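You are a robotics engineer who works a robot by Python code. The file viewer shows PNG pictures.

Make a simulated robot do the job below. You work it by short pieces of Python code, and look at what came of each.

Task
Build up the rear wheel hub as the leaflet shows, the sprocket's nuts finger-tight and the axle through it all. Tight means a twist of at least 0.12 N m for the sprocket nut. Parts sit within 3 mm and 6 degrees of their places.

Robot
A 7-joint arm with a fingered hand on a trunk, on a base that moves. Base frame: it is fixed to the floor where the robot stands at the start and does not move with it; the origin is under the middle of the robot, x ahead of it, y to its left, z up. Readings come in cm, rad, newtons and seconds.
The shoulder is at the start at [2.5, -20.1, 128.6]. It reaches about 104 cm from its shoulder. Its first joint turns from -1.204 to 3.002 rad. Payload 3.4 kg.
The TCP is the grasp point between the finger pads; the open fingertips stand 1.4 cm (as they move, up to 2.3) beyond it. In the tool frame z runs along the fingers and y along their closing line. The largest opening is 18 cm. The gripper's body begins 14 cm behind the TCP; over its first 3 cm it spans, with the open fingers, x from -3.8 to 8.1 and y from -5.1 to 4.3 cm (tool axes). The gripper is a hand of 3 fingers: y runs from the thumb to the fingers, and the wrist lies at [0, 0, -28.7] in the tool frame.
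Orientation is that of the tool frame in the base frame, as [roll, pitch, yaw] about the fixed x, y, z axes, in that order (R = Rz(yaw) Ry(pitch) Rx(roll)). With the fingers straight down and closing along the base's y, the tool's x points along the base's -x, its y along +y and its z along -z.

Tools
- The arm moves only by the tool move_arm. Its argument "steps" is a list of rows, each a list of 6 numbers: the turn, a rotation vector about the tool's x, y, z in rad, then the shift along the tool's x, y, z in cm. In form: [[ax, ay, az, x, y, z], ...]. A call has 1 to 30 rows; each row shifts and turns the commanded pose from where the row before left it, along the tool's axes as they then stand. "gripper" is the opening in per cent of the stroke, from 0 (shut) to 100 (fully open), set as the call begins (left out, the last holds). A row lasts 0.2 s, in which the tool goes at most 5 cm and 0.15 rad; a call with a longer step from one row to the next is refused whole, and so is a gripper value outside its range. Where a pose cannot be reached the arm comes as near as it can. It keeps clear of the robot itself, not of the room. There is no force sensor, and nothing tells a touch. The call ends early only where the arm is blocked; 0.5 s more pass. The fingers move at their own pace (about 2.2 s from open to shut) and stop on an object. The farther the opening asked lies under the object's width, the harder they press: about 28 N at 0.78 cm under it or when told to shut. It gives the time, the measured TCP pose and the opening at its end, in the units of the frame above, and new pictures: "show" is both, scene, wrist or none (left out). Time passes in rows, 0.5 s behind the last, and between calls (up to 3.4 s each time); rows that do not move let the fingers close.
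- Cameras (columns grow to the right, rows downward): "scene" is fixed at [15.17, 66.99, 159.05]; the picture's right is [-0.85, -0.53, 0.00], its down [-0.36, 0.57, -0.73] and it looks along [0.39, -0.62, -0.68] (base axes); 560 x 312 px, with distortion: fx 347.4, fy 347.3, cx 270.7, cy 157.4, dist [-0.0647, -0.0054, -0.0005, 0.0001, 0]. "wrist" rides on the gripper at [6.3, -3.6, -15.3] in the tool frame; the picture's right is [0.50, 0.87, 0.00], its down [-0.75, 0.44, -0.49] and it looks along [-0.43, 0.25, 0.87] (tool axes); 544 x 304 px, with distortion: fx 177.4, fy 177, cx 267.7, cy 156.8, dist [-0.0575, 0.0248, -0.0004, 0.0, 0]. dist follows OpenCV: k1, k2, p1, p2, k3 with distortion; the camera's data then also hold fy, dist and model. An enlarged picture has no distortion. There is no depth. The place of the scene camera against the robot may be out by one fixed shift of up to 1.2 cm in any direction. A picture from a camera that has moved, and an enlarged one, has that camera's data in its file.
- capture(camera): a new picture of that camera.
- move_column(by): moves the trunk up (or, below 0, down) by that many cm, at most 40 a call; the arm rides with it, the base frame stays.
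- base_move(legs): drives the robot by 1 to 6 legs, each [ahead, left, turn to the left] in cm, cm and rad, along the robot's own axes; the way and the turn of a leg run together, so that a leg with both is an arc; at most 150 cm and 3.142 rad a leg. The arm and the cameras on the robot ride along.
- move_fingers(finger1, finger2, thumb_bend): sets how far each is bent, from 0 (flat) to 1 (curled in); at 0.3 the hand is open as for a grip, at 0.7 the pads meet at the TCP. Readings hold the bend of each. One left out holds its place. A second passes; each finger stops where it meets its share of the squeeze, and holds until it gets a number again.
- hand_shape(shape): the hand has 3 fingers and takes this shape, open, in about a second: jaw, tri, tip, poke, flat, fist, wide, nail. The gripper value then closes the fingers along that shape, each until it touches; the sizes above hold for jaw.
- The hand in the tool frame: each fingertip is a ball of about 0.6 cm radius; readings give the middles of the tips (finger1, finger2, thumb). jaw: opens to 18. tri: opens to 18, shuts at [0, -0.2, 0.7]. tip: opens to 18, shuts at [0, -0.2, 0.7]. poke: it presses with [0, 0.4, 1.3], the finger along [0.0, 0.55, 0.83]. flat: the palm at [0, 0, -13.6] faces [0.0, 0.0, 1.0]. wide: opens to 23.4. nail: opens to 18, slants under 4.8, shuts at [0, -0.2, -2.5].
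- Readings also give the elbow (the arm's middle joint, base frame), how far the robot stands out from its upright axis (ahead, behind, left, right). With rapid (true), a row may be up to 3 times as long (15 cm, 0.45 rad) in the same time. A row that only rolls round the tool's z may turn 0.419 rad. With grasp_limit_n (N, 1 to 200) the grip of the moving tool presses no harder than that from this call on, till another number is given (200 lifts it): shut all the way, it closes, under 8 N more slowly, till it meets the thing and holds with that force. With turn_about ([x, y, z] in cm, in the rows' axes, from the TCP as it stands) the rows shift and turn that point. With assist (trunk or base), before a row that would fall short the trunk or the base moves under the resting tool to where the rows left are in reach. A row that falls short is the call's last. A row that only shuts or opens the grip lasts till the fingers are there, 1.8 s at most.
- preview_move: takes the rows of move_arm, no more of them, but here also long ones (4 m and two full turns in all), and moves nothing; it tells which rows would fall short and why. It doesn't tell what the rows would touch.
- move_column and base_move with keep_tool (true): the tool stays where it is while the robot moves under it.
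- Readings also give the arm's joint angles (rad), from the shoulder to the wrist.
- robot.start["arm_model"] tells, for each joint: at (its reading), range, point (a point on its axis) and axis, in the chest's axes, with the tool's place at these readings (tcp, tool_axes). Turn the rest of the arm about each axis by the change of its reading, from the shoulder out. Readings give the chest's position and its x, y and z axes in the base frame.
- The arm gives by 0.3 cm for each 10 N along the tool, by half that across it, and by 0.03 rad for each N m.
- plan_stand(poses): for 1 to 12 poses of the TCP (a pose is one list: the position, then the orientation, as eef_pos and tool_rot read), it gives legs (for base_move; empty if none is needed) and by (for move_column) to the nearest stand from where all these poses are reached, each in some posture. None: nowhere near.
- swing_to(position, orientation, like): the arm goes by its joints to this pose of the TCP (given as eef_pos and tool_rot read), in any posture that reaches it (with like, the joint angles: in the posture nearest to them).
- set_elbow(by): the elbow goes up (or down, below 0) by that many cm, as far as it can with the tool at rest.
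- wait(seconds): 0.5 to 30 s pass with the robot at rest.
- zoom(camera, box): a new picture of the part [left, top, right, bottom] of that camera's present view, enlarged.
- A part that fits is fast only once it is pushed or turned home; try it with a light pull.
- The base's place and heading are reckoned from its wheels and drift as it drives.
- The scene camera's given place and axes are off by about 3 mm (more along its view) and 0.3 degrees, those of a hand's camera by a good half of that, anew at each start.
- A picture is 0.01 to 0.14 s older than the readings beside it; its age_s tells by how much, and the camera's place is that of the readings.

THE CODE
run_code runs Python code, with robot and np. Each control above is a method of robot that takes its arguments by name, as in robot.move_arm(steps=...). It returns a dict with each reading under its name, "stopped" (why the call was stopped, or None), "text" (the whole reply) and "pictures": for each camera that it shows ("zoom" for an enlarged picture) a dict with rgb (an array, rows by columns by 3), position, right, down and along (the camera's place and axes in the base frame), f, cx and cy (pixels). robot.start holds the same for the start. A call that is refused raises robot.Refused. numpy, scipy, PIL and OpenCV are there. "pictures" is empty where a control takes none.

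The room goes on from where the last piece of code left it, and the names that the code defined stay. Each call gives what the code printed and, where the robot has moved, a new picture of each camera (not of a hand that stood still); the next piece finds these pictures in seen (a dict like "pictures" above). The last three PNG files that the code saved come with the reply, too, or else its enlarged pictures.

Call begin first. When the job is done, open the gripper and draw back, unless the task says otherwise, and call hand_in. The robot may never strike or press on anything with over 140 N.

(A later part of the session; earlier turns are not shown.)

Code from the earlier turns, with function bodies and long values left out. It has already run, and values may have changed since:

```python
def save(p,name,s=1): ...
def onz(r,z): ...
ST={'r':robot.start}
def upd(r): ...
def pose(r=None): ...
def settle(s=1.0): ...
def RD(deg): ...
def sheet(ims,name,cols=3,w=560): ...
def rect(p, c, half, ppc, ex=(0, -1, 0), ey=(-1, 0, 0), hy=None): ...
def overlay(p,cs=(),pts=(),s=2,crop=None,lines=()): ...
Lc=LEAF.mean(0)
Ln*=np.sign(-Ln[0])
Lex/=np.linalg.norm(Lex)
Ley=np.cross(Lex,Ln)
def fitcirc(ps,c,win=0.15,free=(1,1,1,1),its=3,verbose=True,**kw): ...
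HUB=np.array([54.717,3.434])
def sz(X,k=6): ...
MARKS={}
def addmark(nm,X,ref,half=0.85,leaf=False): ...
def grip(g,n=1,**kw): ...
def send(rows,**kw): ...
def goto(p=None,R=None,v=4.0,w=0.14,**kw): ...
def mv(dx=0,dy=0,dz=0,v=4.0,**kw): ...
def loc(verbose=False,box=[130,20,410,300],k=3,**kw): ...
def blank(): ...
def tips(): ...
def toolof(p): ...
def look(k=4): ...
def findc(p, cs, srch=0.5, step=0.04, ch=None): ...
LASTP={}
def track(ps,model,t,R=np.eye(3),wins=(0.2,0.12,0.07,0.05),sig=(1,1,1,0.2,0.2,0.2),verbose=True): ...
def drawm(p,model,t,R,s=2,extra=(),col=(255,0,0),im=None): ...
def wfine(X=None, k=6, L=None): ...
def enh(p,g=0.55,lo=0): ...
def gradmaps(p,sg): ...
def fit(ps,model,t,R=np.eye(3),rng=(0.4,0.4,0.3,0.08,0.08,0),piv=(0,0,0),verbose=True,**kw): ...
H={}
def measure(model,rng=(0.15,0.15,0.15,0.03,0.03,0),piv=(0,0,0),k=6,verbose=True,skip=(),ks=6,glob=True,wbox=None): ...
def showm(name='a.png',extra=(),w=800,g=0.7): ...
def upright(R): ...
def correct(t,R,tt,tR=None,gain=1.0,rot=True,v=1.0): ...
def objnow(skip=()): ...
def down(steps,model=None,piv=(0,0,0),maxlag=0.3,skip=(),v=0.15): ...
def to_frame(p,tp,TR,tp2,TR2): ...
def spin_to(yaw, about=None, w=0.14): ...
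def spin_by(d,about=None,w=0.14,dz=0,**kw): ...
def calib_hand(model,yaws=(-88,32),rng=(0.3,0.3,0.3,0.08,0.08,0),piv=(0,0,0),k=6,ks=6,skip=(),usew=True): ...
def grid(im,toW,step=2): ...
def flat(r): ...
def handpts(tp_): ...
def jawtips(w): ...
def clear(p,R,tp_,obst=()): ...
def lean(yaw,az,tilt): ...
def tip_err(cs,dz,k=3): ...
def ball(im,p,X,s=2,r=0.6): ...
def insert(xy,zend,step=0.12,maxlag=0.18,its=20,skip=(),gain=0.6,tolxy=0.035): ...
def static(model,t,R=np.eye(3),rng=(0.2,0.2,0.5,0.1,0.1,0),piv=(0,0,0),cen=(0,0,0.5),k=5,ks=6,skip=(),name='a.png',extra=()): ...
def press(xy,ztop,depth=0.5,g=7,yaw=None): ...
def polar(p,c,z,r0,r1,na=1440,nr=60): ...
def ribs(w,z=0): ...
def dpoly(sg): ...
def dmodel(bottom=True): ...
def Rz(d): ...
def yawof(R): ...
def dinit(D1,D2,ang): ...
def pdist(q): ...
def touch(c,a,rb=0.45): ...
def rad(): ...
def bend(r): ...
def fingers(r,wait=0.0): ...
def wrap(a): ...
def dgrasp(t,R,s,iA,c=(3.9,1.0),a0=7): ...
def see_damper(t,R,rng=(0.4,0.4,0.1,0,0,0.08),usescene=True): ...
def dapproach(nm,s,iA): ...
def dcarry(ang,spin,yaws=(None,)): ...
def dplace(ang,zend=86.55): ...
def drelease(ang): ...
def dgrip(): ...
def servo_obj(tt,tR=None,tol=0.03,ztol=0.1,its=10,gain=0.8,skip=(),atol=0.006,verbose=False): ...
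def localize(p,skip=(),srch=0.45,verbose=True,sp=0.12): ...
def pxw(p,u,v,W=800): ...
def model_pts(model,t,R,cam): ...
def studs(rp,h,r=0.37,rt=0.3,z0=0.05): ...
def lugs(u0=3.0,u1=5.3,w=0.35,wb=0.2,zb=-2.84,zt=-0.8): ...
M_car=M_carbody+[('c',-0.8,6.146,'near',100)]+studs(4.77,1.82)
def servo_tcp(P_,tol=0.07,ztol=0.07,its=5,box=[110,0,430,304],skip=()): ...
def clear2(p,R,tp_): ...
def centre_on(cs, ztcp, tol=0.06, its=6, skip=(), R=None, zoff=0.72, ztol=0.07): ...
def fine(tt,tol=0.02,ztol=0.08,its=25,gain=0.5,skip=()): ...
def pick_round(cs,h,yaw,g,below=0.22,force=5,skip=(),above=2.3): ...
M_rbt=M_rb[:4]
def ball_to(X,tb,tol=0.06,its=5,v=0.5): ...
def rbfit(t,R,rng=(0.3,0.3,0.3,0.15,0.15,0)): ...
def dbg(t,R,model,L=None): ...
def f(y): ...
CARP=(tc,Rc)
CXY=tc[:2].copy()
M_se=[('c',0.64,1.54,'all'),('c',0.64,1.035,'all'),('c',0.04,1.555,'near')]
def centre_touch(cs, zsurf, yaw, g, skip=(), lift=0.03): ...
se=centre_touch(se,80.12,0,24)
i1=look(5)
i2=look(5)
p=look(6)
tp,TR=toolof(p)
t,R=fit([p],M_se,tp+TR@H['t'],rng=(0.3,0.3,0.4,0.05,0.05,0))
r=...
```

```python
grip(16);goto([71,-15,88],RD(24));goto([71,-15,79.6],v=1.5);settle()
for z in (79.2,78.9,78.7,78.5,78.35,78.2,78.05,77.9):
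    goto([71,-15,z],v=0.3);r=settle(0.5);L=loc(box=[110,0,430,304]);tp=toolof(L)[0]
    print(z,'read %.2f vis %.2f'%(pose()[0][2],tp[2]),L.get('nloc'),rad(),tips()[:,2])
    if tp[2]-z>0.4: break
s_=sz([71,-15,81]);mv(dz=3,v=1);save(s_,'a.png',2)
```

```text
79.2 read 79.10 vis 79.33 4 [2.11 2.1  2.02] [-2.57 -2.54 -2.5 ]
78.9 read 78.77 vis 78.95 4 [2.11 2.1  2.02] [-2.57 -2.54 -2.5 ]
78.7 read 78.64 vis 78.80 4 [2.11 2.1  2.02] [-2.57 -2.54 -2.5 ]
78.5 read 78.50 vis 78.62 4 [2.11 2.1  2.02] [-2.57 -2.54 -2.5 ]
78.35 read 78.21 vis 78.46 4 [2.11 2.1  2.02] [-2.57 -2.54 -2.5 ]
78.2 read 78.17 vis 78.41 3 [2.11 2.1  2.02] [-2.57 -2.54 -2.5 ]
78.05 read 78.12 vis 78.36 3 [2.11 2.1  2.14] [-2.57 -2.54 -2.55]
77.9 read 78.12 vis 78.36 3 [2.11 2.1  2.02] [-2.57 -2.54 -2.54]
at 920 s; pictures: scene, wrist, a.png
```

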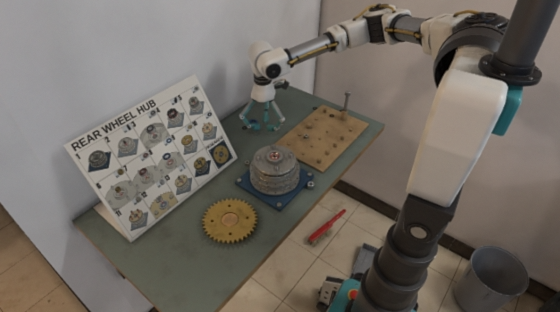

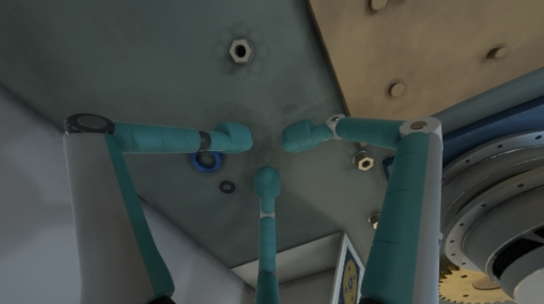

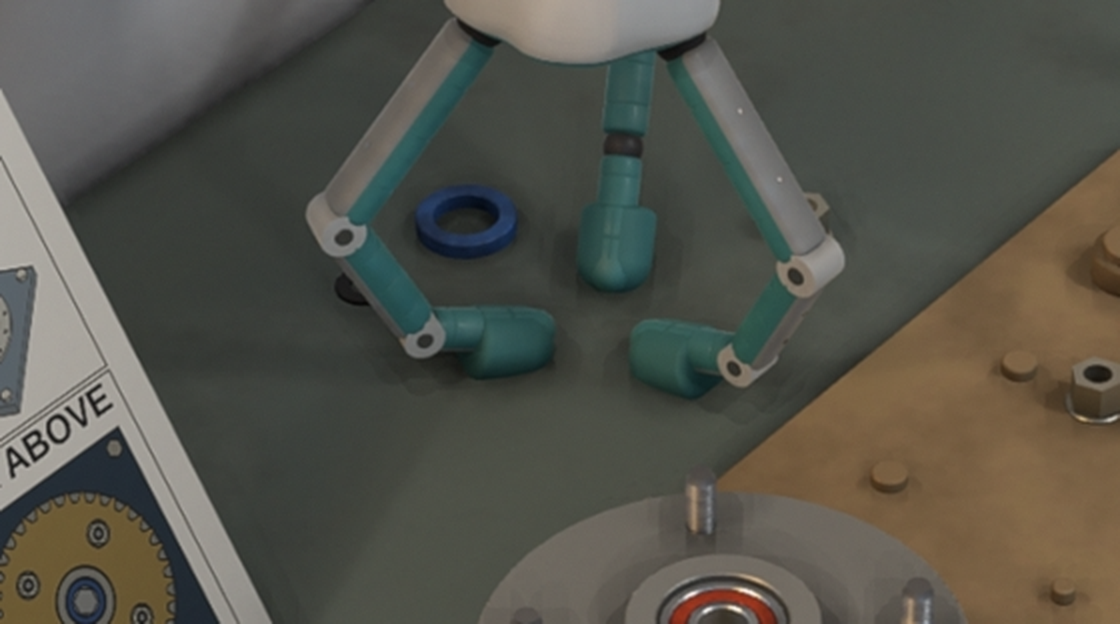

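```python
NZ=-2.52
def centre_nail(cs,zsurf,yaw,g,skip=(),press_=0.06,off=(0,0)):
    z=zsurf-1.72
    goto(np.r_[cs[0][:2],z+4],RD(yaw),gripper=g,v=3);goto(np.r_[cs[0][:2],z+1.2],v=1.5)
    cs=centre_on(cs,z+1.2,0.1,3,ztol=0.12,skip=skip,zoff=NZ);mv(dz=-0.95,v=0.5);cs=centre_on(cs,z+0.15,0.06,8,ztol=0.06,skip=skip,zoff=NZ)
    dz=z-toolof(LASTP['L'])[0][2];mv(dz=dz-press_,v=0.15);settle(0.6);L=loc(skip=skip,box=[110,0,430,304]);LASTP['L']=L;print('  at',toolof(L)[0],'surface contact z',z);return cs
se=[np.r_[77.18,-17.27,80.77,1.55],np.r_[77.18,-17.27,80.77,1.035]]
se=centre_nail(se,80.12,24,23);tp,TR=toolof(LASTP['L'])
H.update(t=TR.T@(np.r_[se[0][:2],80.13]-tp),R=TR.T.copy(),cen=(0,0,0.4));print(H['t'],rad(),tips()[:,2])
r=grip(0,grasp_limit_n=5);settle(1.5);print(rad(),tips()[:,2]);i1=look(5)
mv(dz=1.6,v=0.8);settle(1.5);print(rad(),tips()[:,2]);i2=look(4);tp,TR=toolof(i2)
t,R=fit([i2],M_se,tp+TR@H['t'],rng=(0.3,0.3,0.4,0.05,0.05,0));print(TR.T@(t-tp))
sheet([overlay(LASTP['p'],se),i1,drawm(i2,M_se,t,R),sz(pose()[0]+[0,0,2])],'b.png',2,600)
```

```text
centre 1 err [-0.046 -0.048  0.045] score 2.23 n 0 at [ 77.235 -17.305]
  centre 2 err [ 0.005 -0.036 -0.002] score 2.36 n 0 at [ 77.235 -17.6  ]
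  at [ 77.293 -17.537  78.412] surface contact z 78.4
[ 0.091 -0.039 -1.717] [2.65 2.61 2.66] [-2.49 -2.5  -2.37]
[1.98 2.08 1.73] [-2.47 -2.48 -2.47]
[1.98 1.89 1.73] [-2.55 -2.58 -2.47]
track t [ 77.246 -17.442  81.205] axis [-0.01  -0.052  0.999] tilt 3.1 yaw -0.0 [(91, 69)]
[-0.002 -0.01  -1.284]
at 934 s; pictures: scene, wrist, b.png
```

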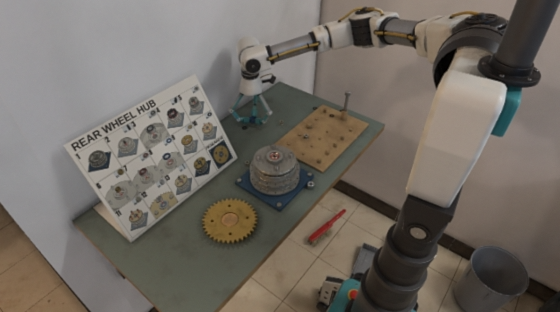

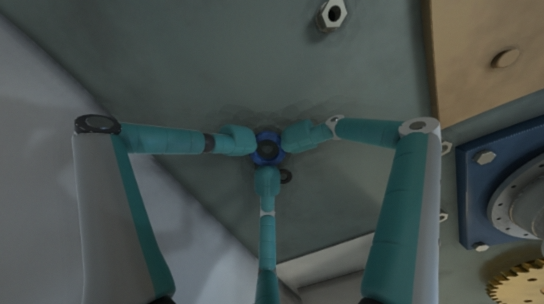

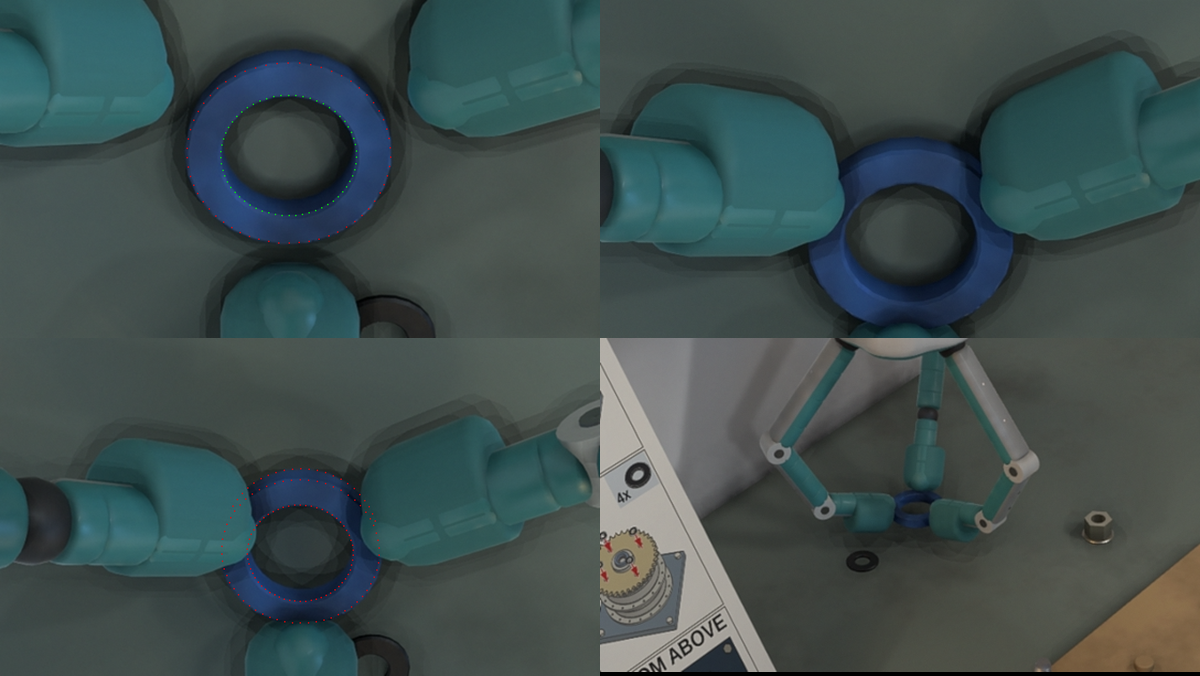

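```python
MARKS.pop('seal',None)
mv(-3,1,6,v=1.5);goto([68,-6,95],v=2.5);goto([*HUB,95],v=2.5);goto([*HUB,90.6],v=1.5)
t,R=calib_hand(M_se,piv=(0,0,0.5),k=5,rng=(0.25,0.25,0.3,0.08,0.08,0))
```

```text
loc n=12 (b1,b2,collar,nut3,nut1,nut2,wA,wC,peg0,peg1,peg2,peg3) med 0.21 px d [ 0.004 -0.072  0.124] [ 0.537 -0.775 -0.419]
loc n=28 (collar,nut3,sh1,sh2,sh3,sh4) med 0.10 px d [-0.007 -0.074  0.02 ] [-0.806  0.869  0.35 ]
track t [54.513  2.771 92.571] axis [-0.072 -0.093  0.993] tilt 6.8 yaw 7.9 [(17, 11), (6, 3), (16, 8)]
in tool [ 0.204 -0.203 -1.883] [ 0.115 -0.041 -0.993]
at 950 s; pictures: scene, wrist, a.png
```

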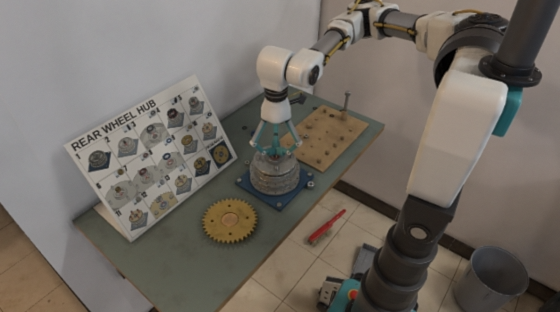

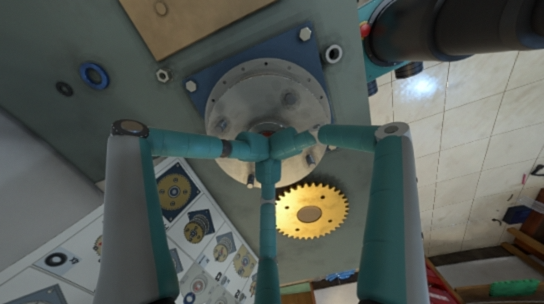

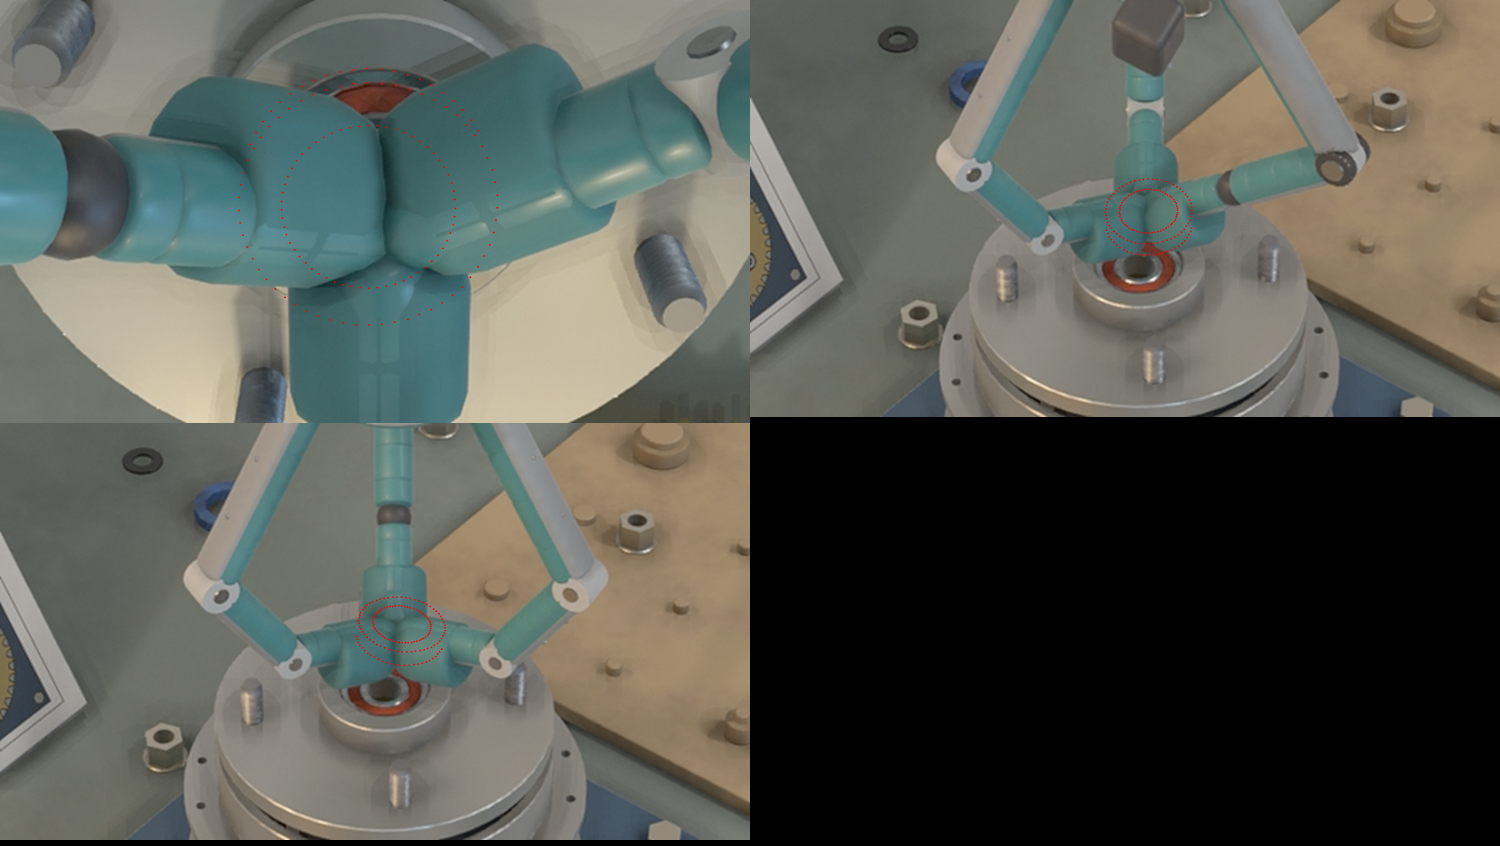

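```python
mv(dz=5);goto([70,-10,95],RD(24));upd(robot.hand_shape(shape='tri'));grip(24);goto([74,-15,88]);settle()
L=loc(True,box=[110,0,430,304]);d,s=findc(L,[np.r_[74.3,-16.3,80.77,1.55],np.r_[74.3,-16.3,80.77,1.035]],2.0,0.08);print(d,s)
se=[np.r_[74.3+d[0],-16.3+d[1],80.77,1.55],np.r_[74.3+d[0],-16.3+d[1],80.77,1.035]]
s_=sz(se[0][:3]);w=wfine(se[0][:3],6,L=L)
for c in ([*se[0][:2],80.77,1.53],[*se[0][:2],80.77,1.04]): fitcirc([w,s_],c,0.1)
sheet([overlay(enh(w,0.6),[]),overlay(enh(s_,0.6),[],s=6,crop=(se[0][:3],220))],'a.png',2,700)
```

```text
loc n=9 (b1,nut1,wA) med 0.18 px d [-0.193  0.059  0.074] [-0.121 -0.084 -0.795]
[-0.72  1.61] 1.56249292016536
circle [ 73.532 -15.173  80.763   1.956] n 16 inl 11 med 0.014
circle [ 73.964 -15.443  80.74    1.831] n 13 inl 8 med 0.013
at 959 s; pictures: scene, wrist, a.png
```

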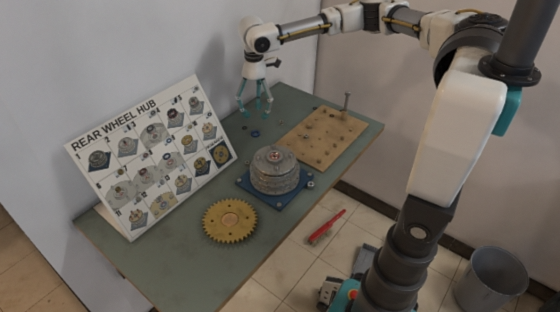

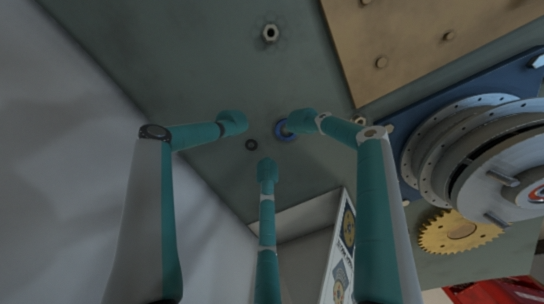

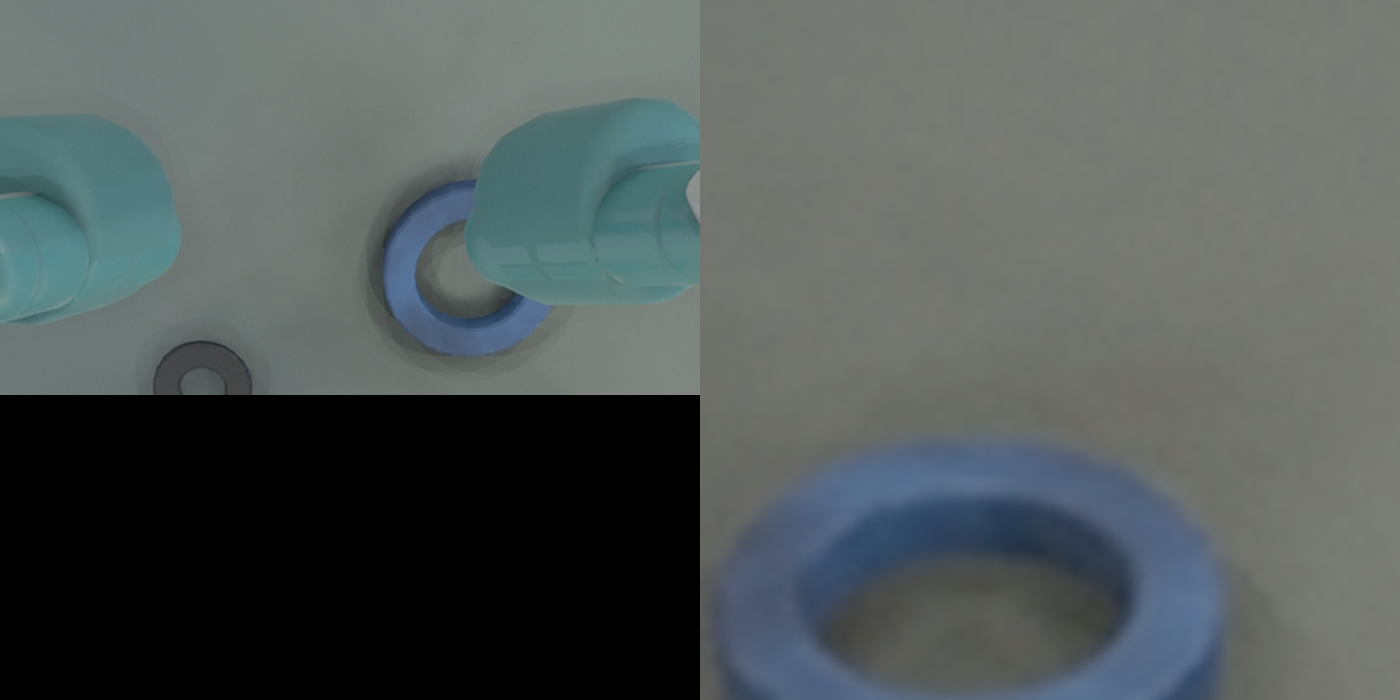

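```python
X=onz(pxw(w,470,268,700),80.77);print(X)
se=[np.r_[X[:2],80.77,1.55],np.r_[X[:2],80.77,1.035]]
se=centre_touch(se,80.12,32,24,lift=0.06)
L=LASTP['L'];w=wfine(se[0][:3],6,L=L);s_=sz(se[0][:3])
c1=fitcirc([w,s_],[*se[0][:2],80.77,1.53],0.08);c2=fitcirc([w,s_],[*se[0][:2],80.77,1.04],0.08)
M_se=[('c',0.64,c1[3],'all'),('c',0.64,c2[3],'all'),('c',0.04,1.555,'near')]
t,R=fit([w,s_],M_se,[*se[0][:2],80.13],rng=(0.1,0.1,0.2,0.02,0.02,0))
mv(dz=-0.2,v=0.1);settle(0.6);L=loc(box=[110,0,430,304]);tp,TR=toolof(L);print(tp)
H.update(t=TR.T@(t-tp),R=TR.T.copy(),cen=(0,0,0.4));print(H['t'])
r=grip(0,grasp_limit_n=1.5);settle(2.0);print(rad(),tips()[:,2]);i1=look(5)
mv(dz=0.7,v=0.4)
for i in range(3):
    settle(3);print(ST['r']['t'],rad(),tips()[:,2]);measure(M_se,piv=(0,0,0.5),k=6,rng=(0.2,0.2,0.4,0.05,0.05,0));print('   ',H['t'])
showm()
```

```text
[ 72.598 -12.453  80.77 ]
  centre 1 err [ 0.06   0.06  -0.064] score 2.05 n 3 at [ 72.618 -12.333]
  centre 3 err [ 0.002  0.04  -0.014] score 2.10 n 5 at [ 72.618 -12.333]
circle [ 72.619 -12.334  80.772   1.581] n 120 inl 107 med 0.006
circle [ 72.611 -12.342  80.788   1.034] n 141 inl 131 med 0.005
track t [ 72.611 -12.339  80.147] axis [ 0.008 -0.001  1.   ] tilt 0.5 yaw 0.0 [(141, 139), (147, 95)]
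[ 72.758 -12.304  81.413]
[0.142 0.05  1.266]
[2.21 2.37 1.69] [0.68 0.72 0.67]
975.9 [2.21 2.37 1.69] [0.68 0.72 0.67]
track t [ 72.512 -12.128  80.414] axis [-0.003 -0.017  1.   ] tilt 1.0 yaw 0.1 [(59, 37), (113, 72)]
    [0.006 0.26  1.4  ]
978.9 [2.08 2.37 1.69] [0.72 0.72 0.67]
track t [ 72.491 -12.061  80.455] axis [0.013 0.018 1.   ] tilt 1.3 yaw 0.1 [(115, 101), (110, 53)]
    [-0.011  0.327  1.359]
981.9 [2.17 2.37 1.69] [0.61 0.72 0.67]
track t [ 72.508 -12.069  80.463] axis [0.013 0.001 1.   ] tilt 0.7 yaw 0.1 [(116, 103), (109, 56)]
    [-0.021  0.31   1.35 ]
at 982 s; pictures: scene, wrist, a.png
```

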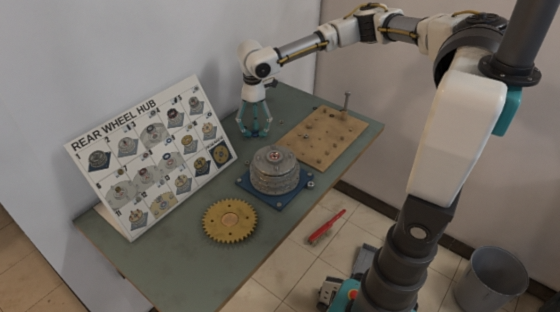

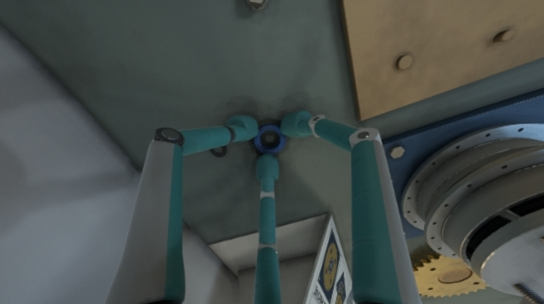

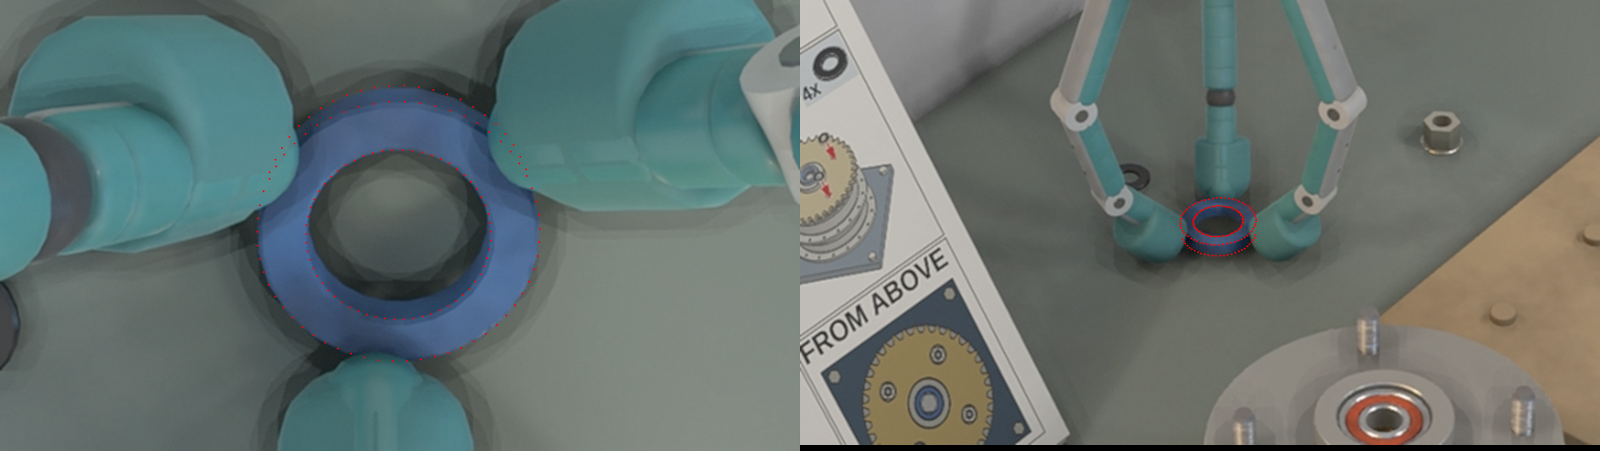

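```python
mv(dz=3,v=0.6);r=settle(0.5);print(rad())
if rad().mean()>1.9:
    goto([68,-9,94.3],v=1.5);print(rad());goto([*HUB,94.3],v=1.5);print(rad());goto([HUB[0]+0.15,HUB[1]-0.2,93.0],v=0.6)
    t,R=calib_hand(M_se,yaws=(None,),piv=(0,0,0.5),k=5,rng=(0.2,0.2,0.25,0.06,0.06,0));print(rad())
    tc,Rc=track([H['w'],H['s']],M_car,*CARP,wins=(0.08,0.05))
```

```text
[2.17 2.37 1.69]
[2.11 2.37 1.69]
[2.11 2.37 1.69]
loc n=29 (b2,collar,nut3,sh1,sh2,sh3,sh4) med 0.08 px d [0.097 0.002 0.024] [0.665 0.365 0.477]
track t [54.642  3.145 91.475] axis [0.023 0.007 1.   ] tilt 1.4 yaw 0.0 [(112, 107), (118, 62)]
in tool [-0.07   0.363  1.557] [-0.017 -0.009 -1.   ]
[2.11 2.33 1.69]
track t [54.723  3.473 89.519] axis [ 0.002 -0.003  1.   ] tilt 0.2 yaw -6.4 [(193, 142), (366, 164)]
at 991 s; pictures: scene, wrist, a.png
```

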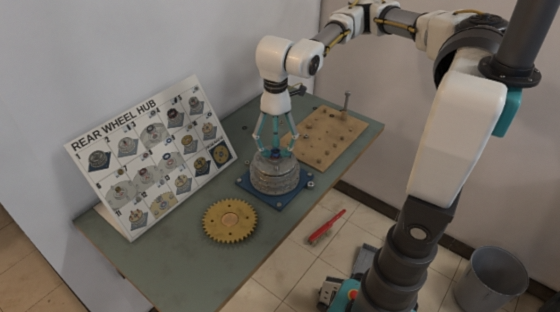

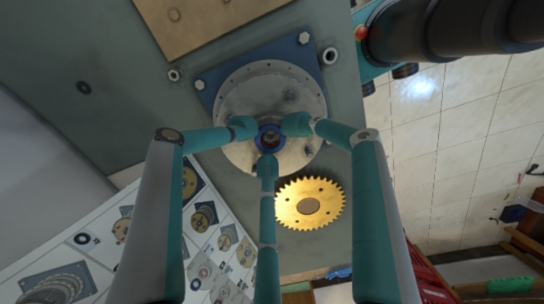

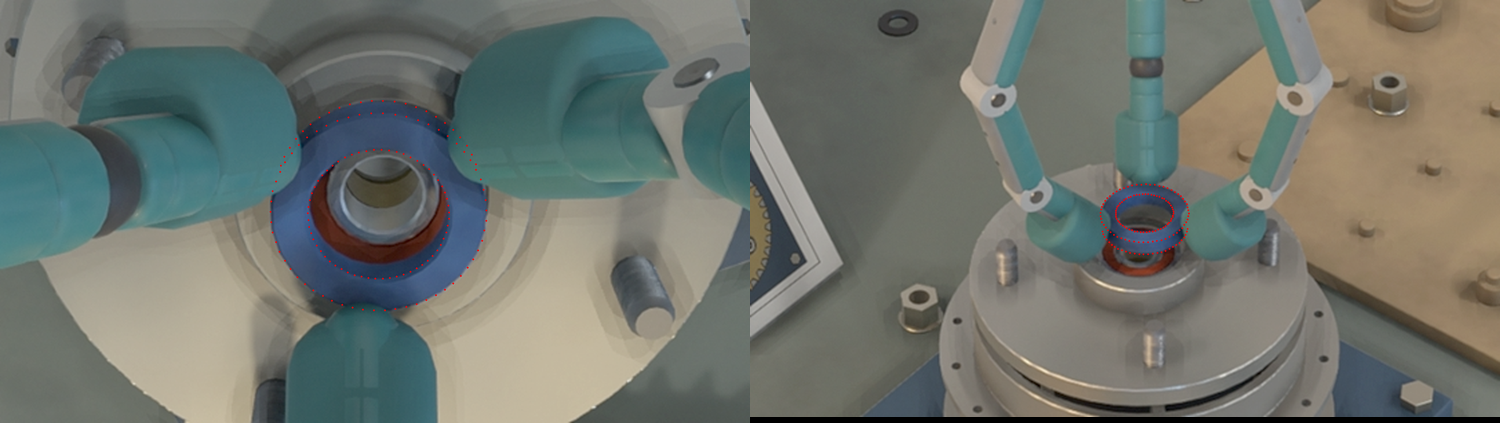

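```python
CARP=(tc,Rc);CXY=tc[:2].copy()
correct(t,R,[*CXY,90.9],rot=False);ok=fine([*CXY,90.8],0.035,its=8)
t,R=measure(M_se,piv=(0,0,0.5),k=5,rng=(0.15,0.15,0.2,0.05,0.05,0));print(H['t'])
ok=insert(CXY,90.53,step=0.1,its=10,maxlag=0.1,tolxy=0.035,gain=0.5);print(ok)
t,R=measure(M_se,piv=(0,0,0.5),k=5,rng=(0.15,0.15,0.2,0.06,0.06,0));print(H['t'],rad());showm(extra=[np.r_[CXY,90.69,1.615]])
```

```text
fine failed [ 0.014  0.056 -0.029]
track t [54.732  3.425 90.796] axis [-0.013  0.005  1.   ] tilt 0.8 yaw 0.1 [(113, 111), (118, 64)]
[-0.074  0.328  1.59 ]
  ins 0 obj [54.732  3.424 90.798] exy [-0.009  0.048] lag 0.00
  ins 1 obj [54.735  3.453 90.79 ] exy [-0.012  0.019] lag 0.09
  ins 2 obj [54.721  3.534 90.687] exy [ 0.002 -0.061] lag 0.09
  ins 3 obj [54.748  3.516 90.545] exy [-0.025 -0.043] lag 0.05
True
track t [54.791  3.52  90.578] axis [-0.007 -0.007  1.   ] tilt 0.6 yaw 0.0 [(113, 111), (121, 97)]
[-0.113  0.308  1.557] [2.11 2.29 1.69]
at 1002 s; pictures: scene, wrist, a.png
```

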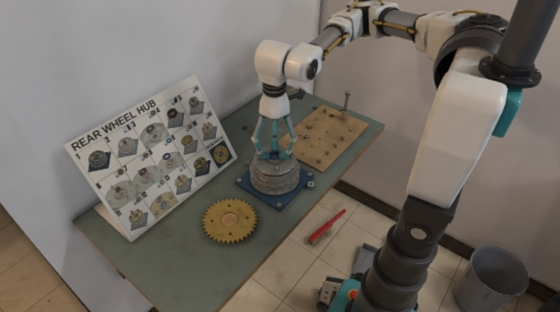

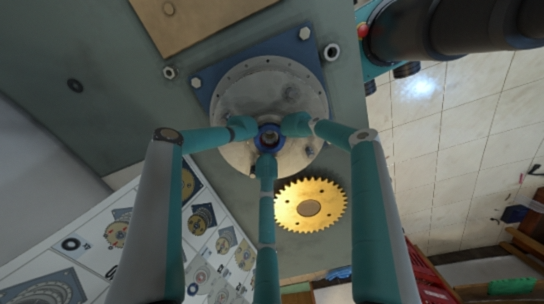

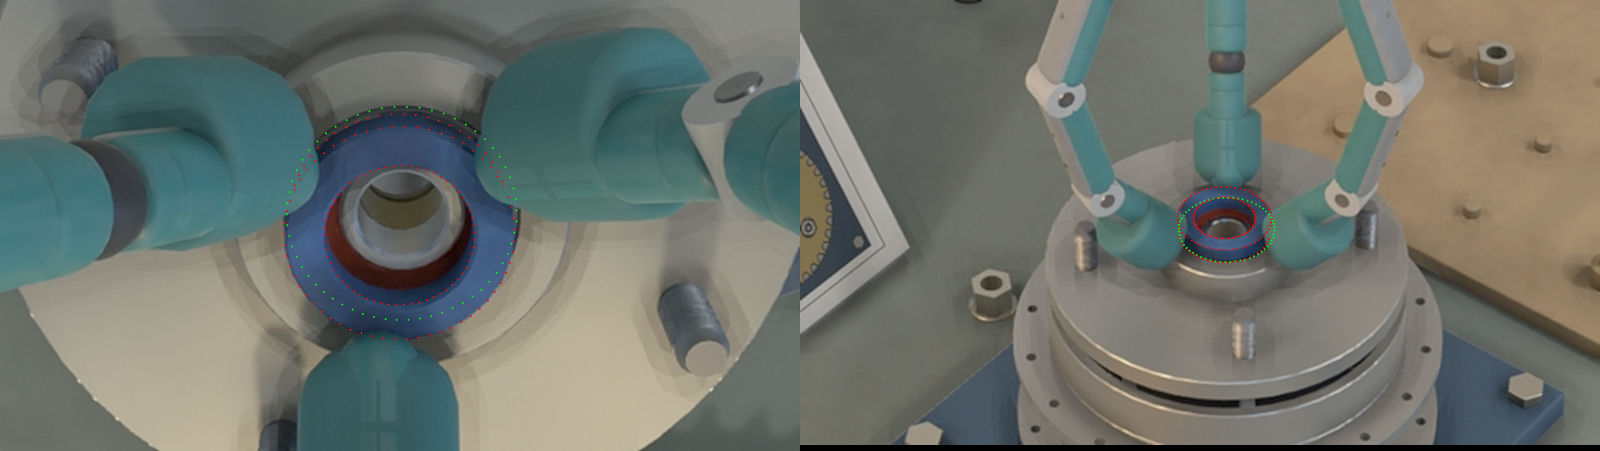

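```python
ok=fine([*CXY,90.57],0.035,ztol=0.1,its=6)
r=grip(23);settle(1.0);mv(dz=2.5,v=0.6);settle()
t,R=static(M_se[:2],[*CXY,90.5],rng=(0.3,0.3,0.3,0.12,0.12,0),piv=(0,0,0.64),k=5)
```

```text
fine 3 [ 0.025 -0.022 -0.012]
track t [54.682  3.443 90.498] axis [0.026 0.022 0.999] tilt 2.0 yaw -0.0 [(118, 111), (119, 96)]
at 1011 s; pictures: scene, wrist, a.png
```

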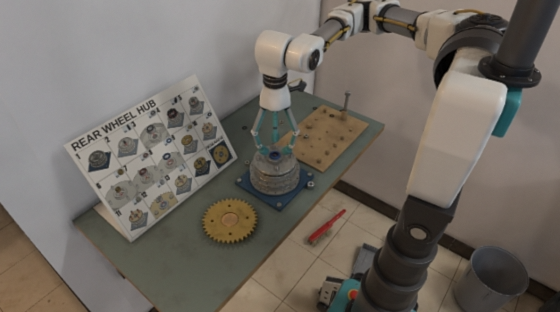

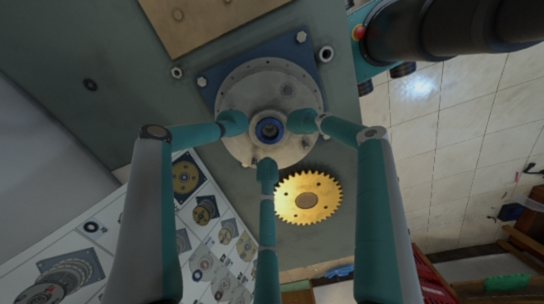

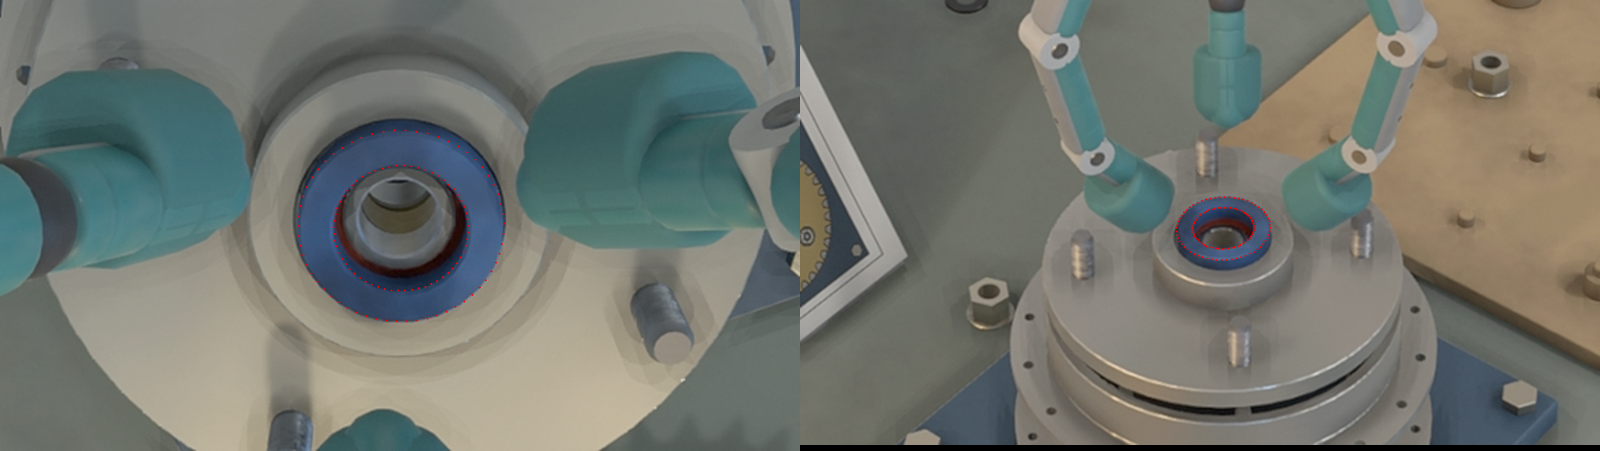

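```python
import inspect
s=robot.capture(camera='scene')['pictures']['scene'];w=robot.capture(camera='wrist')['pictures']['wrist']
sheet([s['rgb'],w['rgb']],'a.png',2,900)
sheet([sz((56.47,23.73,82),5)['rgb'],sz((54.7,3.4,90),5)['rgb']],'b.png',2,900)
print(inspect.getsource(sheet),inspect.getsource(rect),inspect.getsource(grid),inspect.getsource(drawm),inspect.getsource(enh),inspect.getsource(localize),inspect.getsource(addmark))
print(M_car, CARP)
```

```text
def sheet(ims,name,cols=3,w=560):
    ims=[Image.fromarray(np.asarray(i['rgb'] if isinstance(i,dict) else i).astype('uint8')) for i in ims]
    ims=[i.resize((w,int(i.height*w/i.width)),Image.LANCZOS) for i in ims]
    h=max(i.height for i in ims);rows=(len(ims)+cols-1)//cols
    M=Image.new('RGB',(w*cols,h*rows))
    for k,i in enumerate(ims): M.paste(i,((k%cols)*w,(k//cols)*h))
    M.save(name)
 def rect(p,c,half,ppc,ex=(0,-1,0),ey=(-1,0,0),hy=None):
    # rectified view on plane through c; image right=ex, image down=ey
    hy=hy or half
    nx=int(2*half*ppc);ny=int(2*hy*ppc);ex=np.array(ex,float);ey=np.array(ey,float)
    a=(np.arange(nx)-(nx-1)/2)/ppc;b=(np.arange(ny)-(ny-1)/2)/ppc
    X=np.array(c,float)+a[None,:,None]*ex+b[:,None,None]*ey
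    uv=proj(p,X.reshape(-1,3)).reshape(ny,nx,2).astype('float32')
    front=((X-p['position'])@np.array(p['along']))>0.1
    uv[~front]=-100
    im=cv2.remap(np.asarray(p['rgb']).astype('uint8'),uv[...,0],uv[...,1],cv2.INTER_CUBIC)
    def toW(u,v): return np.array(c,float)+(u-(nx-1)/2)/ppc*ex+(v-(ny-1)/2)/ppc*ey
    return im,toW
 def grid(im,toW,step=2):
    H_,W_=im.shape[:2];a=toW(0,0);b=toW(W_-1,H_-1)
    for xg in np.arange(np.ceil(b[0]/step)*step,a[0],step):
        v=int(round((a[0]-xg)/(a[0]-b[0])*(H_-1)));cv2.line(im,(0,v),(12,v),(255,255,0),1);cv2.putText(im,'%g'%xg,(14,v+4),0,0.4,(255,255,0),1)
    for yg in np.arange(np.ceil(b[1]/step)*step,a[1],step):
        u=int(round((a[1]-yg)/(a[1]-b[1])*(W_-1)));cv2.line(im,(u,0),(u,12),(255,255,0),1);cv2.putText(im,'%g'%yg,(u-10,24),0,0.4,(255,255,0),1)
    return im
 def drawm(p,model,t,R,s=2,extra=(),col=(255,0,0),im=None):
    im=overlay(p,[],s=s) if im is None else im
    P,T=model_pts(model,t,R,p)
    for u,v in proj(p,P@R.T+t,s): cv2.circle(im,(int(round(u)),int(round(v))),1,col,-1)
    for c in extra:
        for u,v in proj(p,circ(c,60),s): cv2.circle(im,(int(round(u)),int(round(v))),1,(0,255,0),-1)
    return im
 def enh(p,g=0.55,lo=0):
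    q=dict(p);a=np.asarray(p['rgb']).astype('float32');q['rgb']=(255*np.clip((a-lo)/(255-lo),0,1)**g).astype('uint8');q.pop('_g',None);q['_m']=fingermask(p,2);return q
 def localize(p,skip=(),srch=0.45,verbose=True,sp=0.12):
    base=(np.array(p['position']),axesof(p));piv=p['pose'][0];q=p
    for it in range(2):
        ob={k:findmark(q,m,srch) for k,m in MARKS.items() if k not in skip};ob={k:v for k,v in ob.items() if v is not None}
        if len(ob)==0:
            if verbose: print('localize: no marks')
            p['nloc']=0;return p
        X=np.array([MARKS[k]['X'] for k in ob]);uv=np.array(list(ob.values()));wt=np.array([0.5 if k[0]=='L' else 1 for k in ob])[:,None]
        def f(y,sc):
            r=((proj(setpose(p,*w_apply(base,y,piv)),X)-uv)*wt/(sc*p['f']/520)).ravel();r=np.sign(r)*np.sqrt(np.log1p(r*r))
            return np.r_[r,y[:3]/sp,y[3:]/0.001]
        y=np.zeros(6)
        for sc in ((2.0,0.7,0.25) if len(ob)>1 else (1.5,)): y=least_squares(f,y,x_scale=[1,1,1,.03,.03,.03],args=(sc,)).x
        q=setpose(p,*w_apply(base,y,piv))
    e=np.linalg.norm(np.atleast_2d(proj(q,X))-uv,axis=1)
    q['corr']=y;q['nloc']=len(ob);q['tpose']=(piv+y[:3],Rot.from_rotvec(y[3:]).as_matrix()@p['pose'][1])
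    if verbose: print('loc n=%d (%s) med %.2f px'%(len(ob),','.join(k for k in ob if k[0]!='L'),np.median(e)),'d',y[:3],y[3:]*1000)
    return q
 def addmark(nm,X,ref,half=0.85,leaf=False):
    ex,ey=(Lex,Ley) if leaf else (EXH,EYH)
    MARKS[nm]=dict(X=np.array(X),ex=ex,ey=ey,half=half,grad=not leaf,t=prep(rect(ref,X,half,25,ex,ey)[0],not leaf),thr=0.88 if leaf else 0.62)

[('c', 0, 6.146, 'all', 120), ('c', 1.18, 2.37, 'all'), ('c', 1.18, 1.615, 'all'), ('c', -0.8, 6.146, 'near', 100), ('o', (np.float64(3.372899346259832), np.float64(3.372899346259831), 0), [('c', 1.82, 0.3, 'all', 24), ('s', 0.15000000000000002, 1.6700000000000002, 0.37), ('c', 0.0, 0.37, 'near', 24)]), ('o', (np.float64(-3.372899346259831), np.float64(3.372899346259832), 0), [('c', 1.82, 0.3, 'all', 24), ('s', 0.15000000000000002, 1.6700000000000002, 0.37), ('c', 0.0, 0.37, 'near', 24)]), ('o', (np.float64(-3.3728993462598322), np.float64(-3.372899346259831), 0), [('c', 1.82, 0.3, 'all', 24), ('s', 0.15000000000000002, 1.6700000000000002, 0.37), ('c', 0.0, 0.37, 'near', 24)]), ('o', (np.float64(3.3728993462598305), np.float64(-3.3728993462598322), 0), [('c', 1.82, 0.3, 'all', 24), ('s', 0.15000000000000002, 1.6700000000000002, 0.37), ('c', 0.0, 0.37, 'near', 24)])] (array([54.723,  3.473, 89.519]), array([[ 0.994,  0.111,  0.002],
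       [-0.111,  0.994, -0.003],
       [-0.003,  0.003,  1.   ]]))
at 1011 s; pictures: a.png, b.png
```

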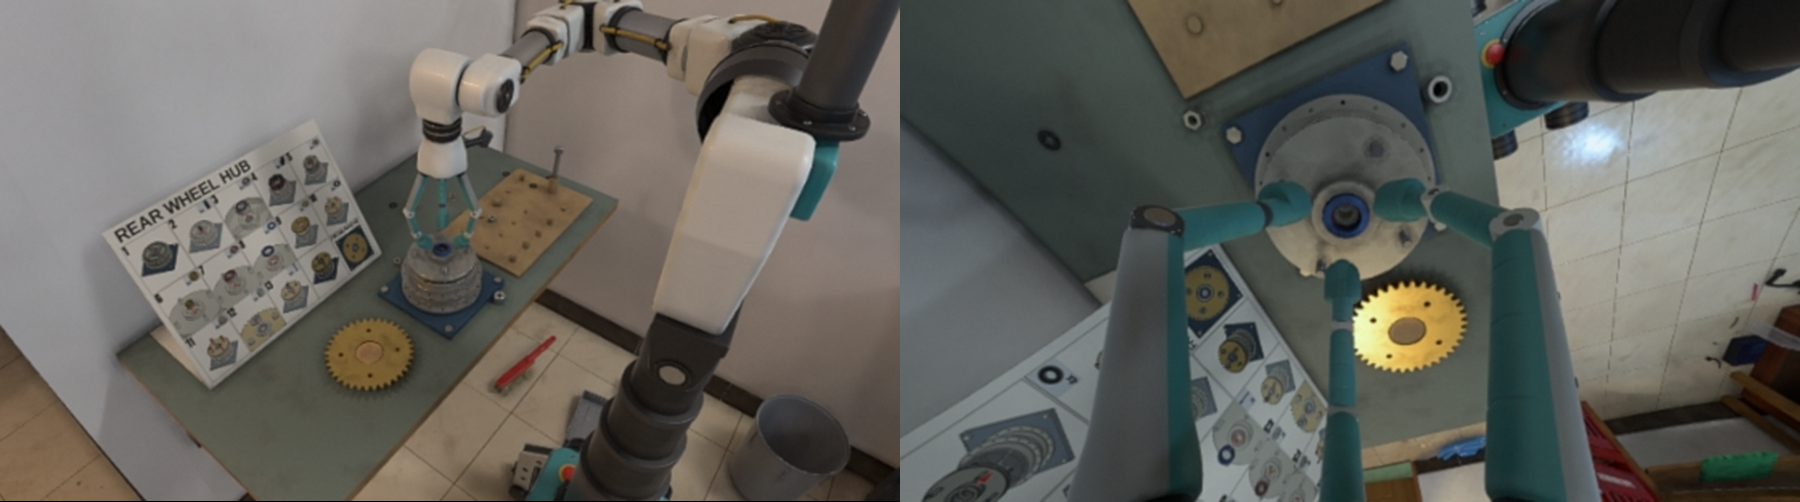

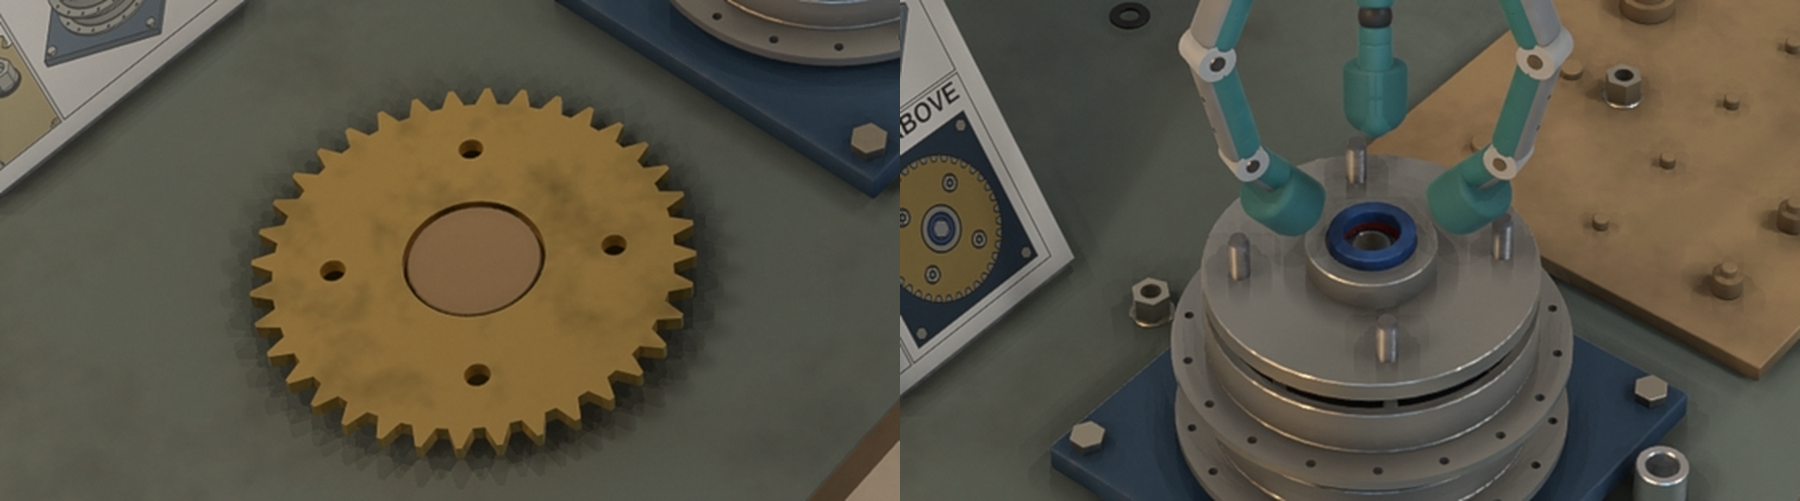

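```python
print(Lc,Lex,Ley,Ln)
ims=[]
for box in ([100,150,193,202],[110,185,203,237],[160,115,253,167],[160,145,253,197]):
    ims.append(robot.zoom(camera='scene',box=box)['pictures']['zoom']['rgb'])
sheet(ims,'a.png',2,950)
```

```text
[77.569 18.353 90.327] [-0.106 -0.994  0.   ] [-0.497  0.053 -0.866] [-0.861  0.092  0.499]
at 1011 s; pictures: a.png
```

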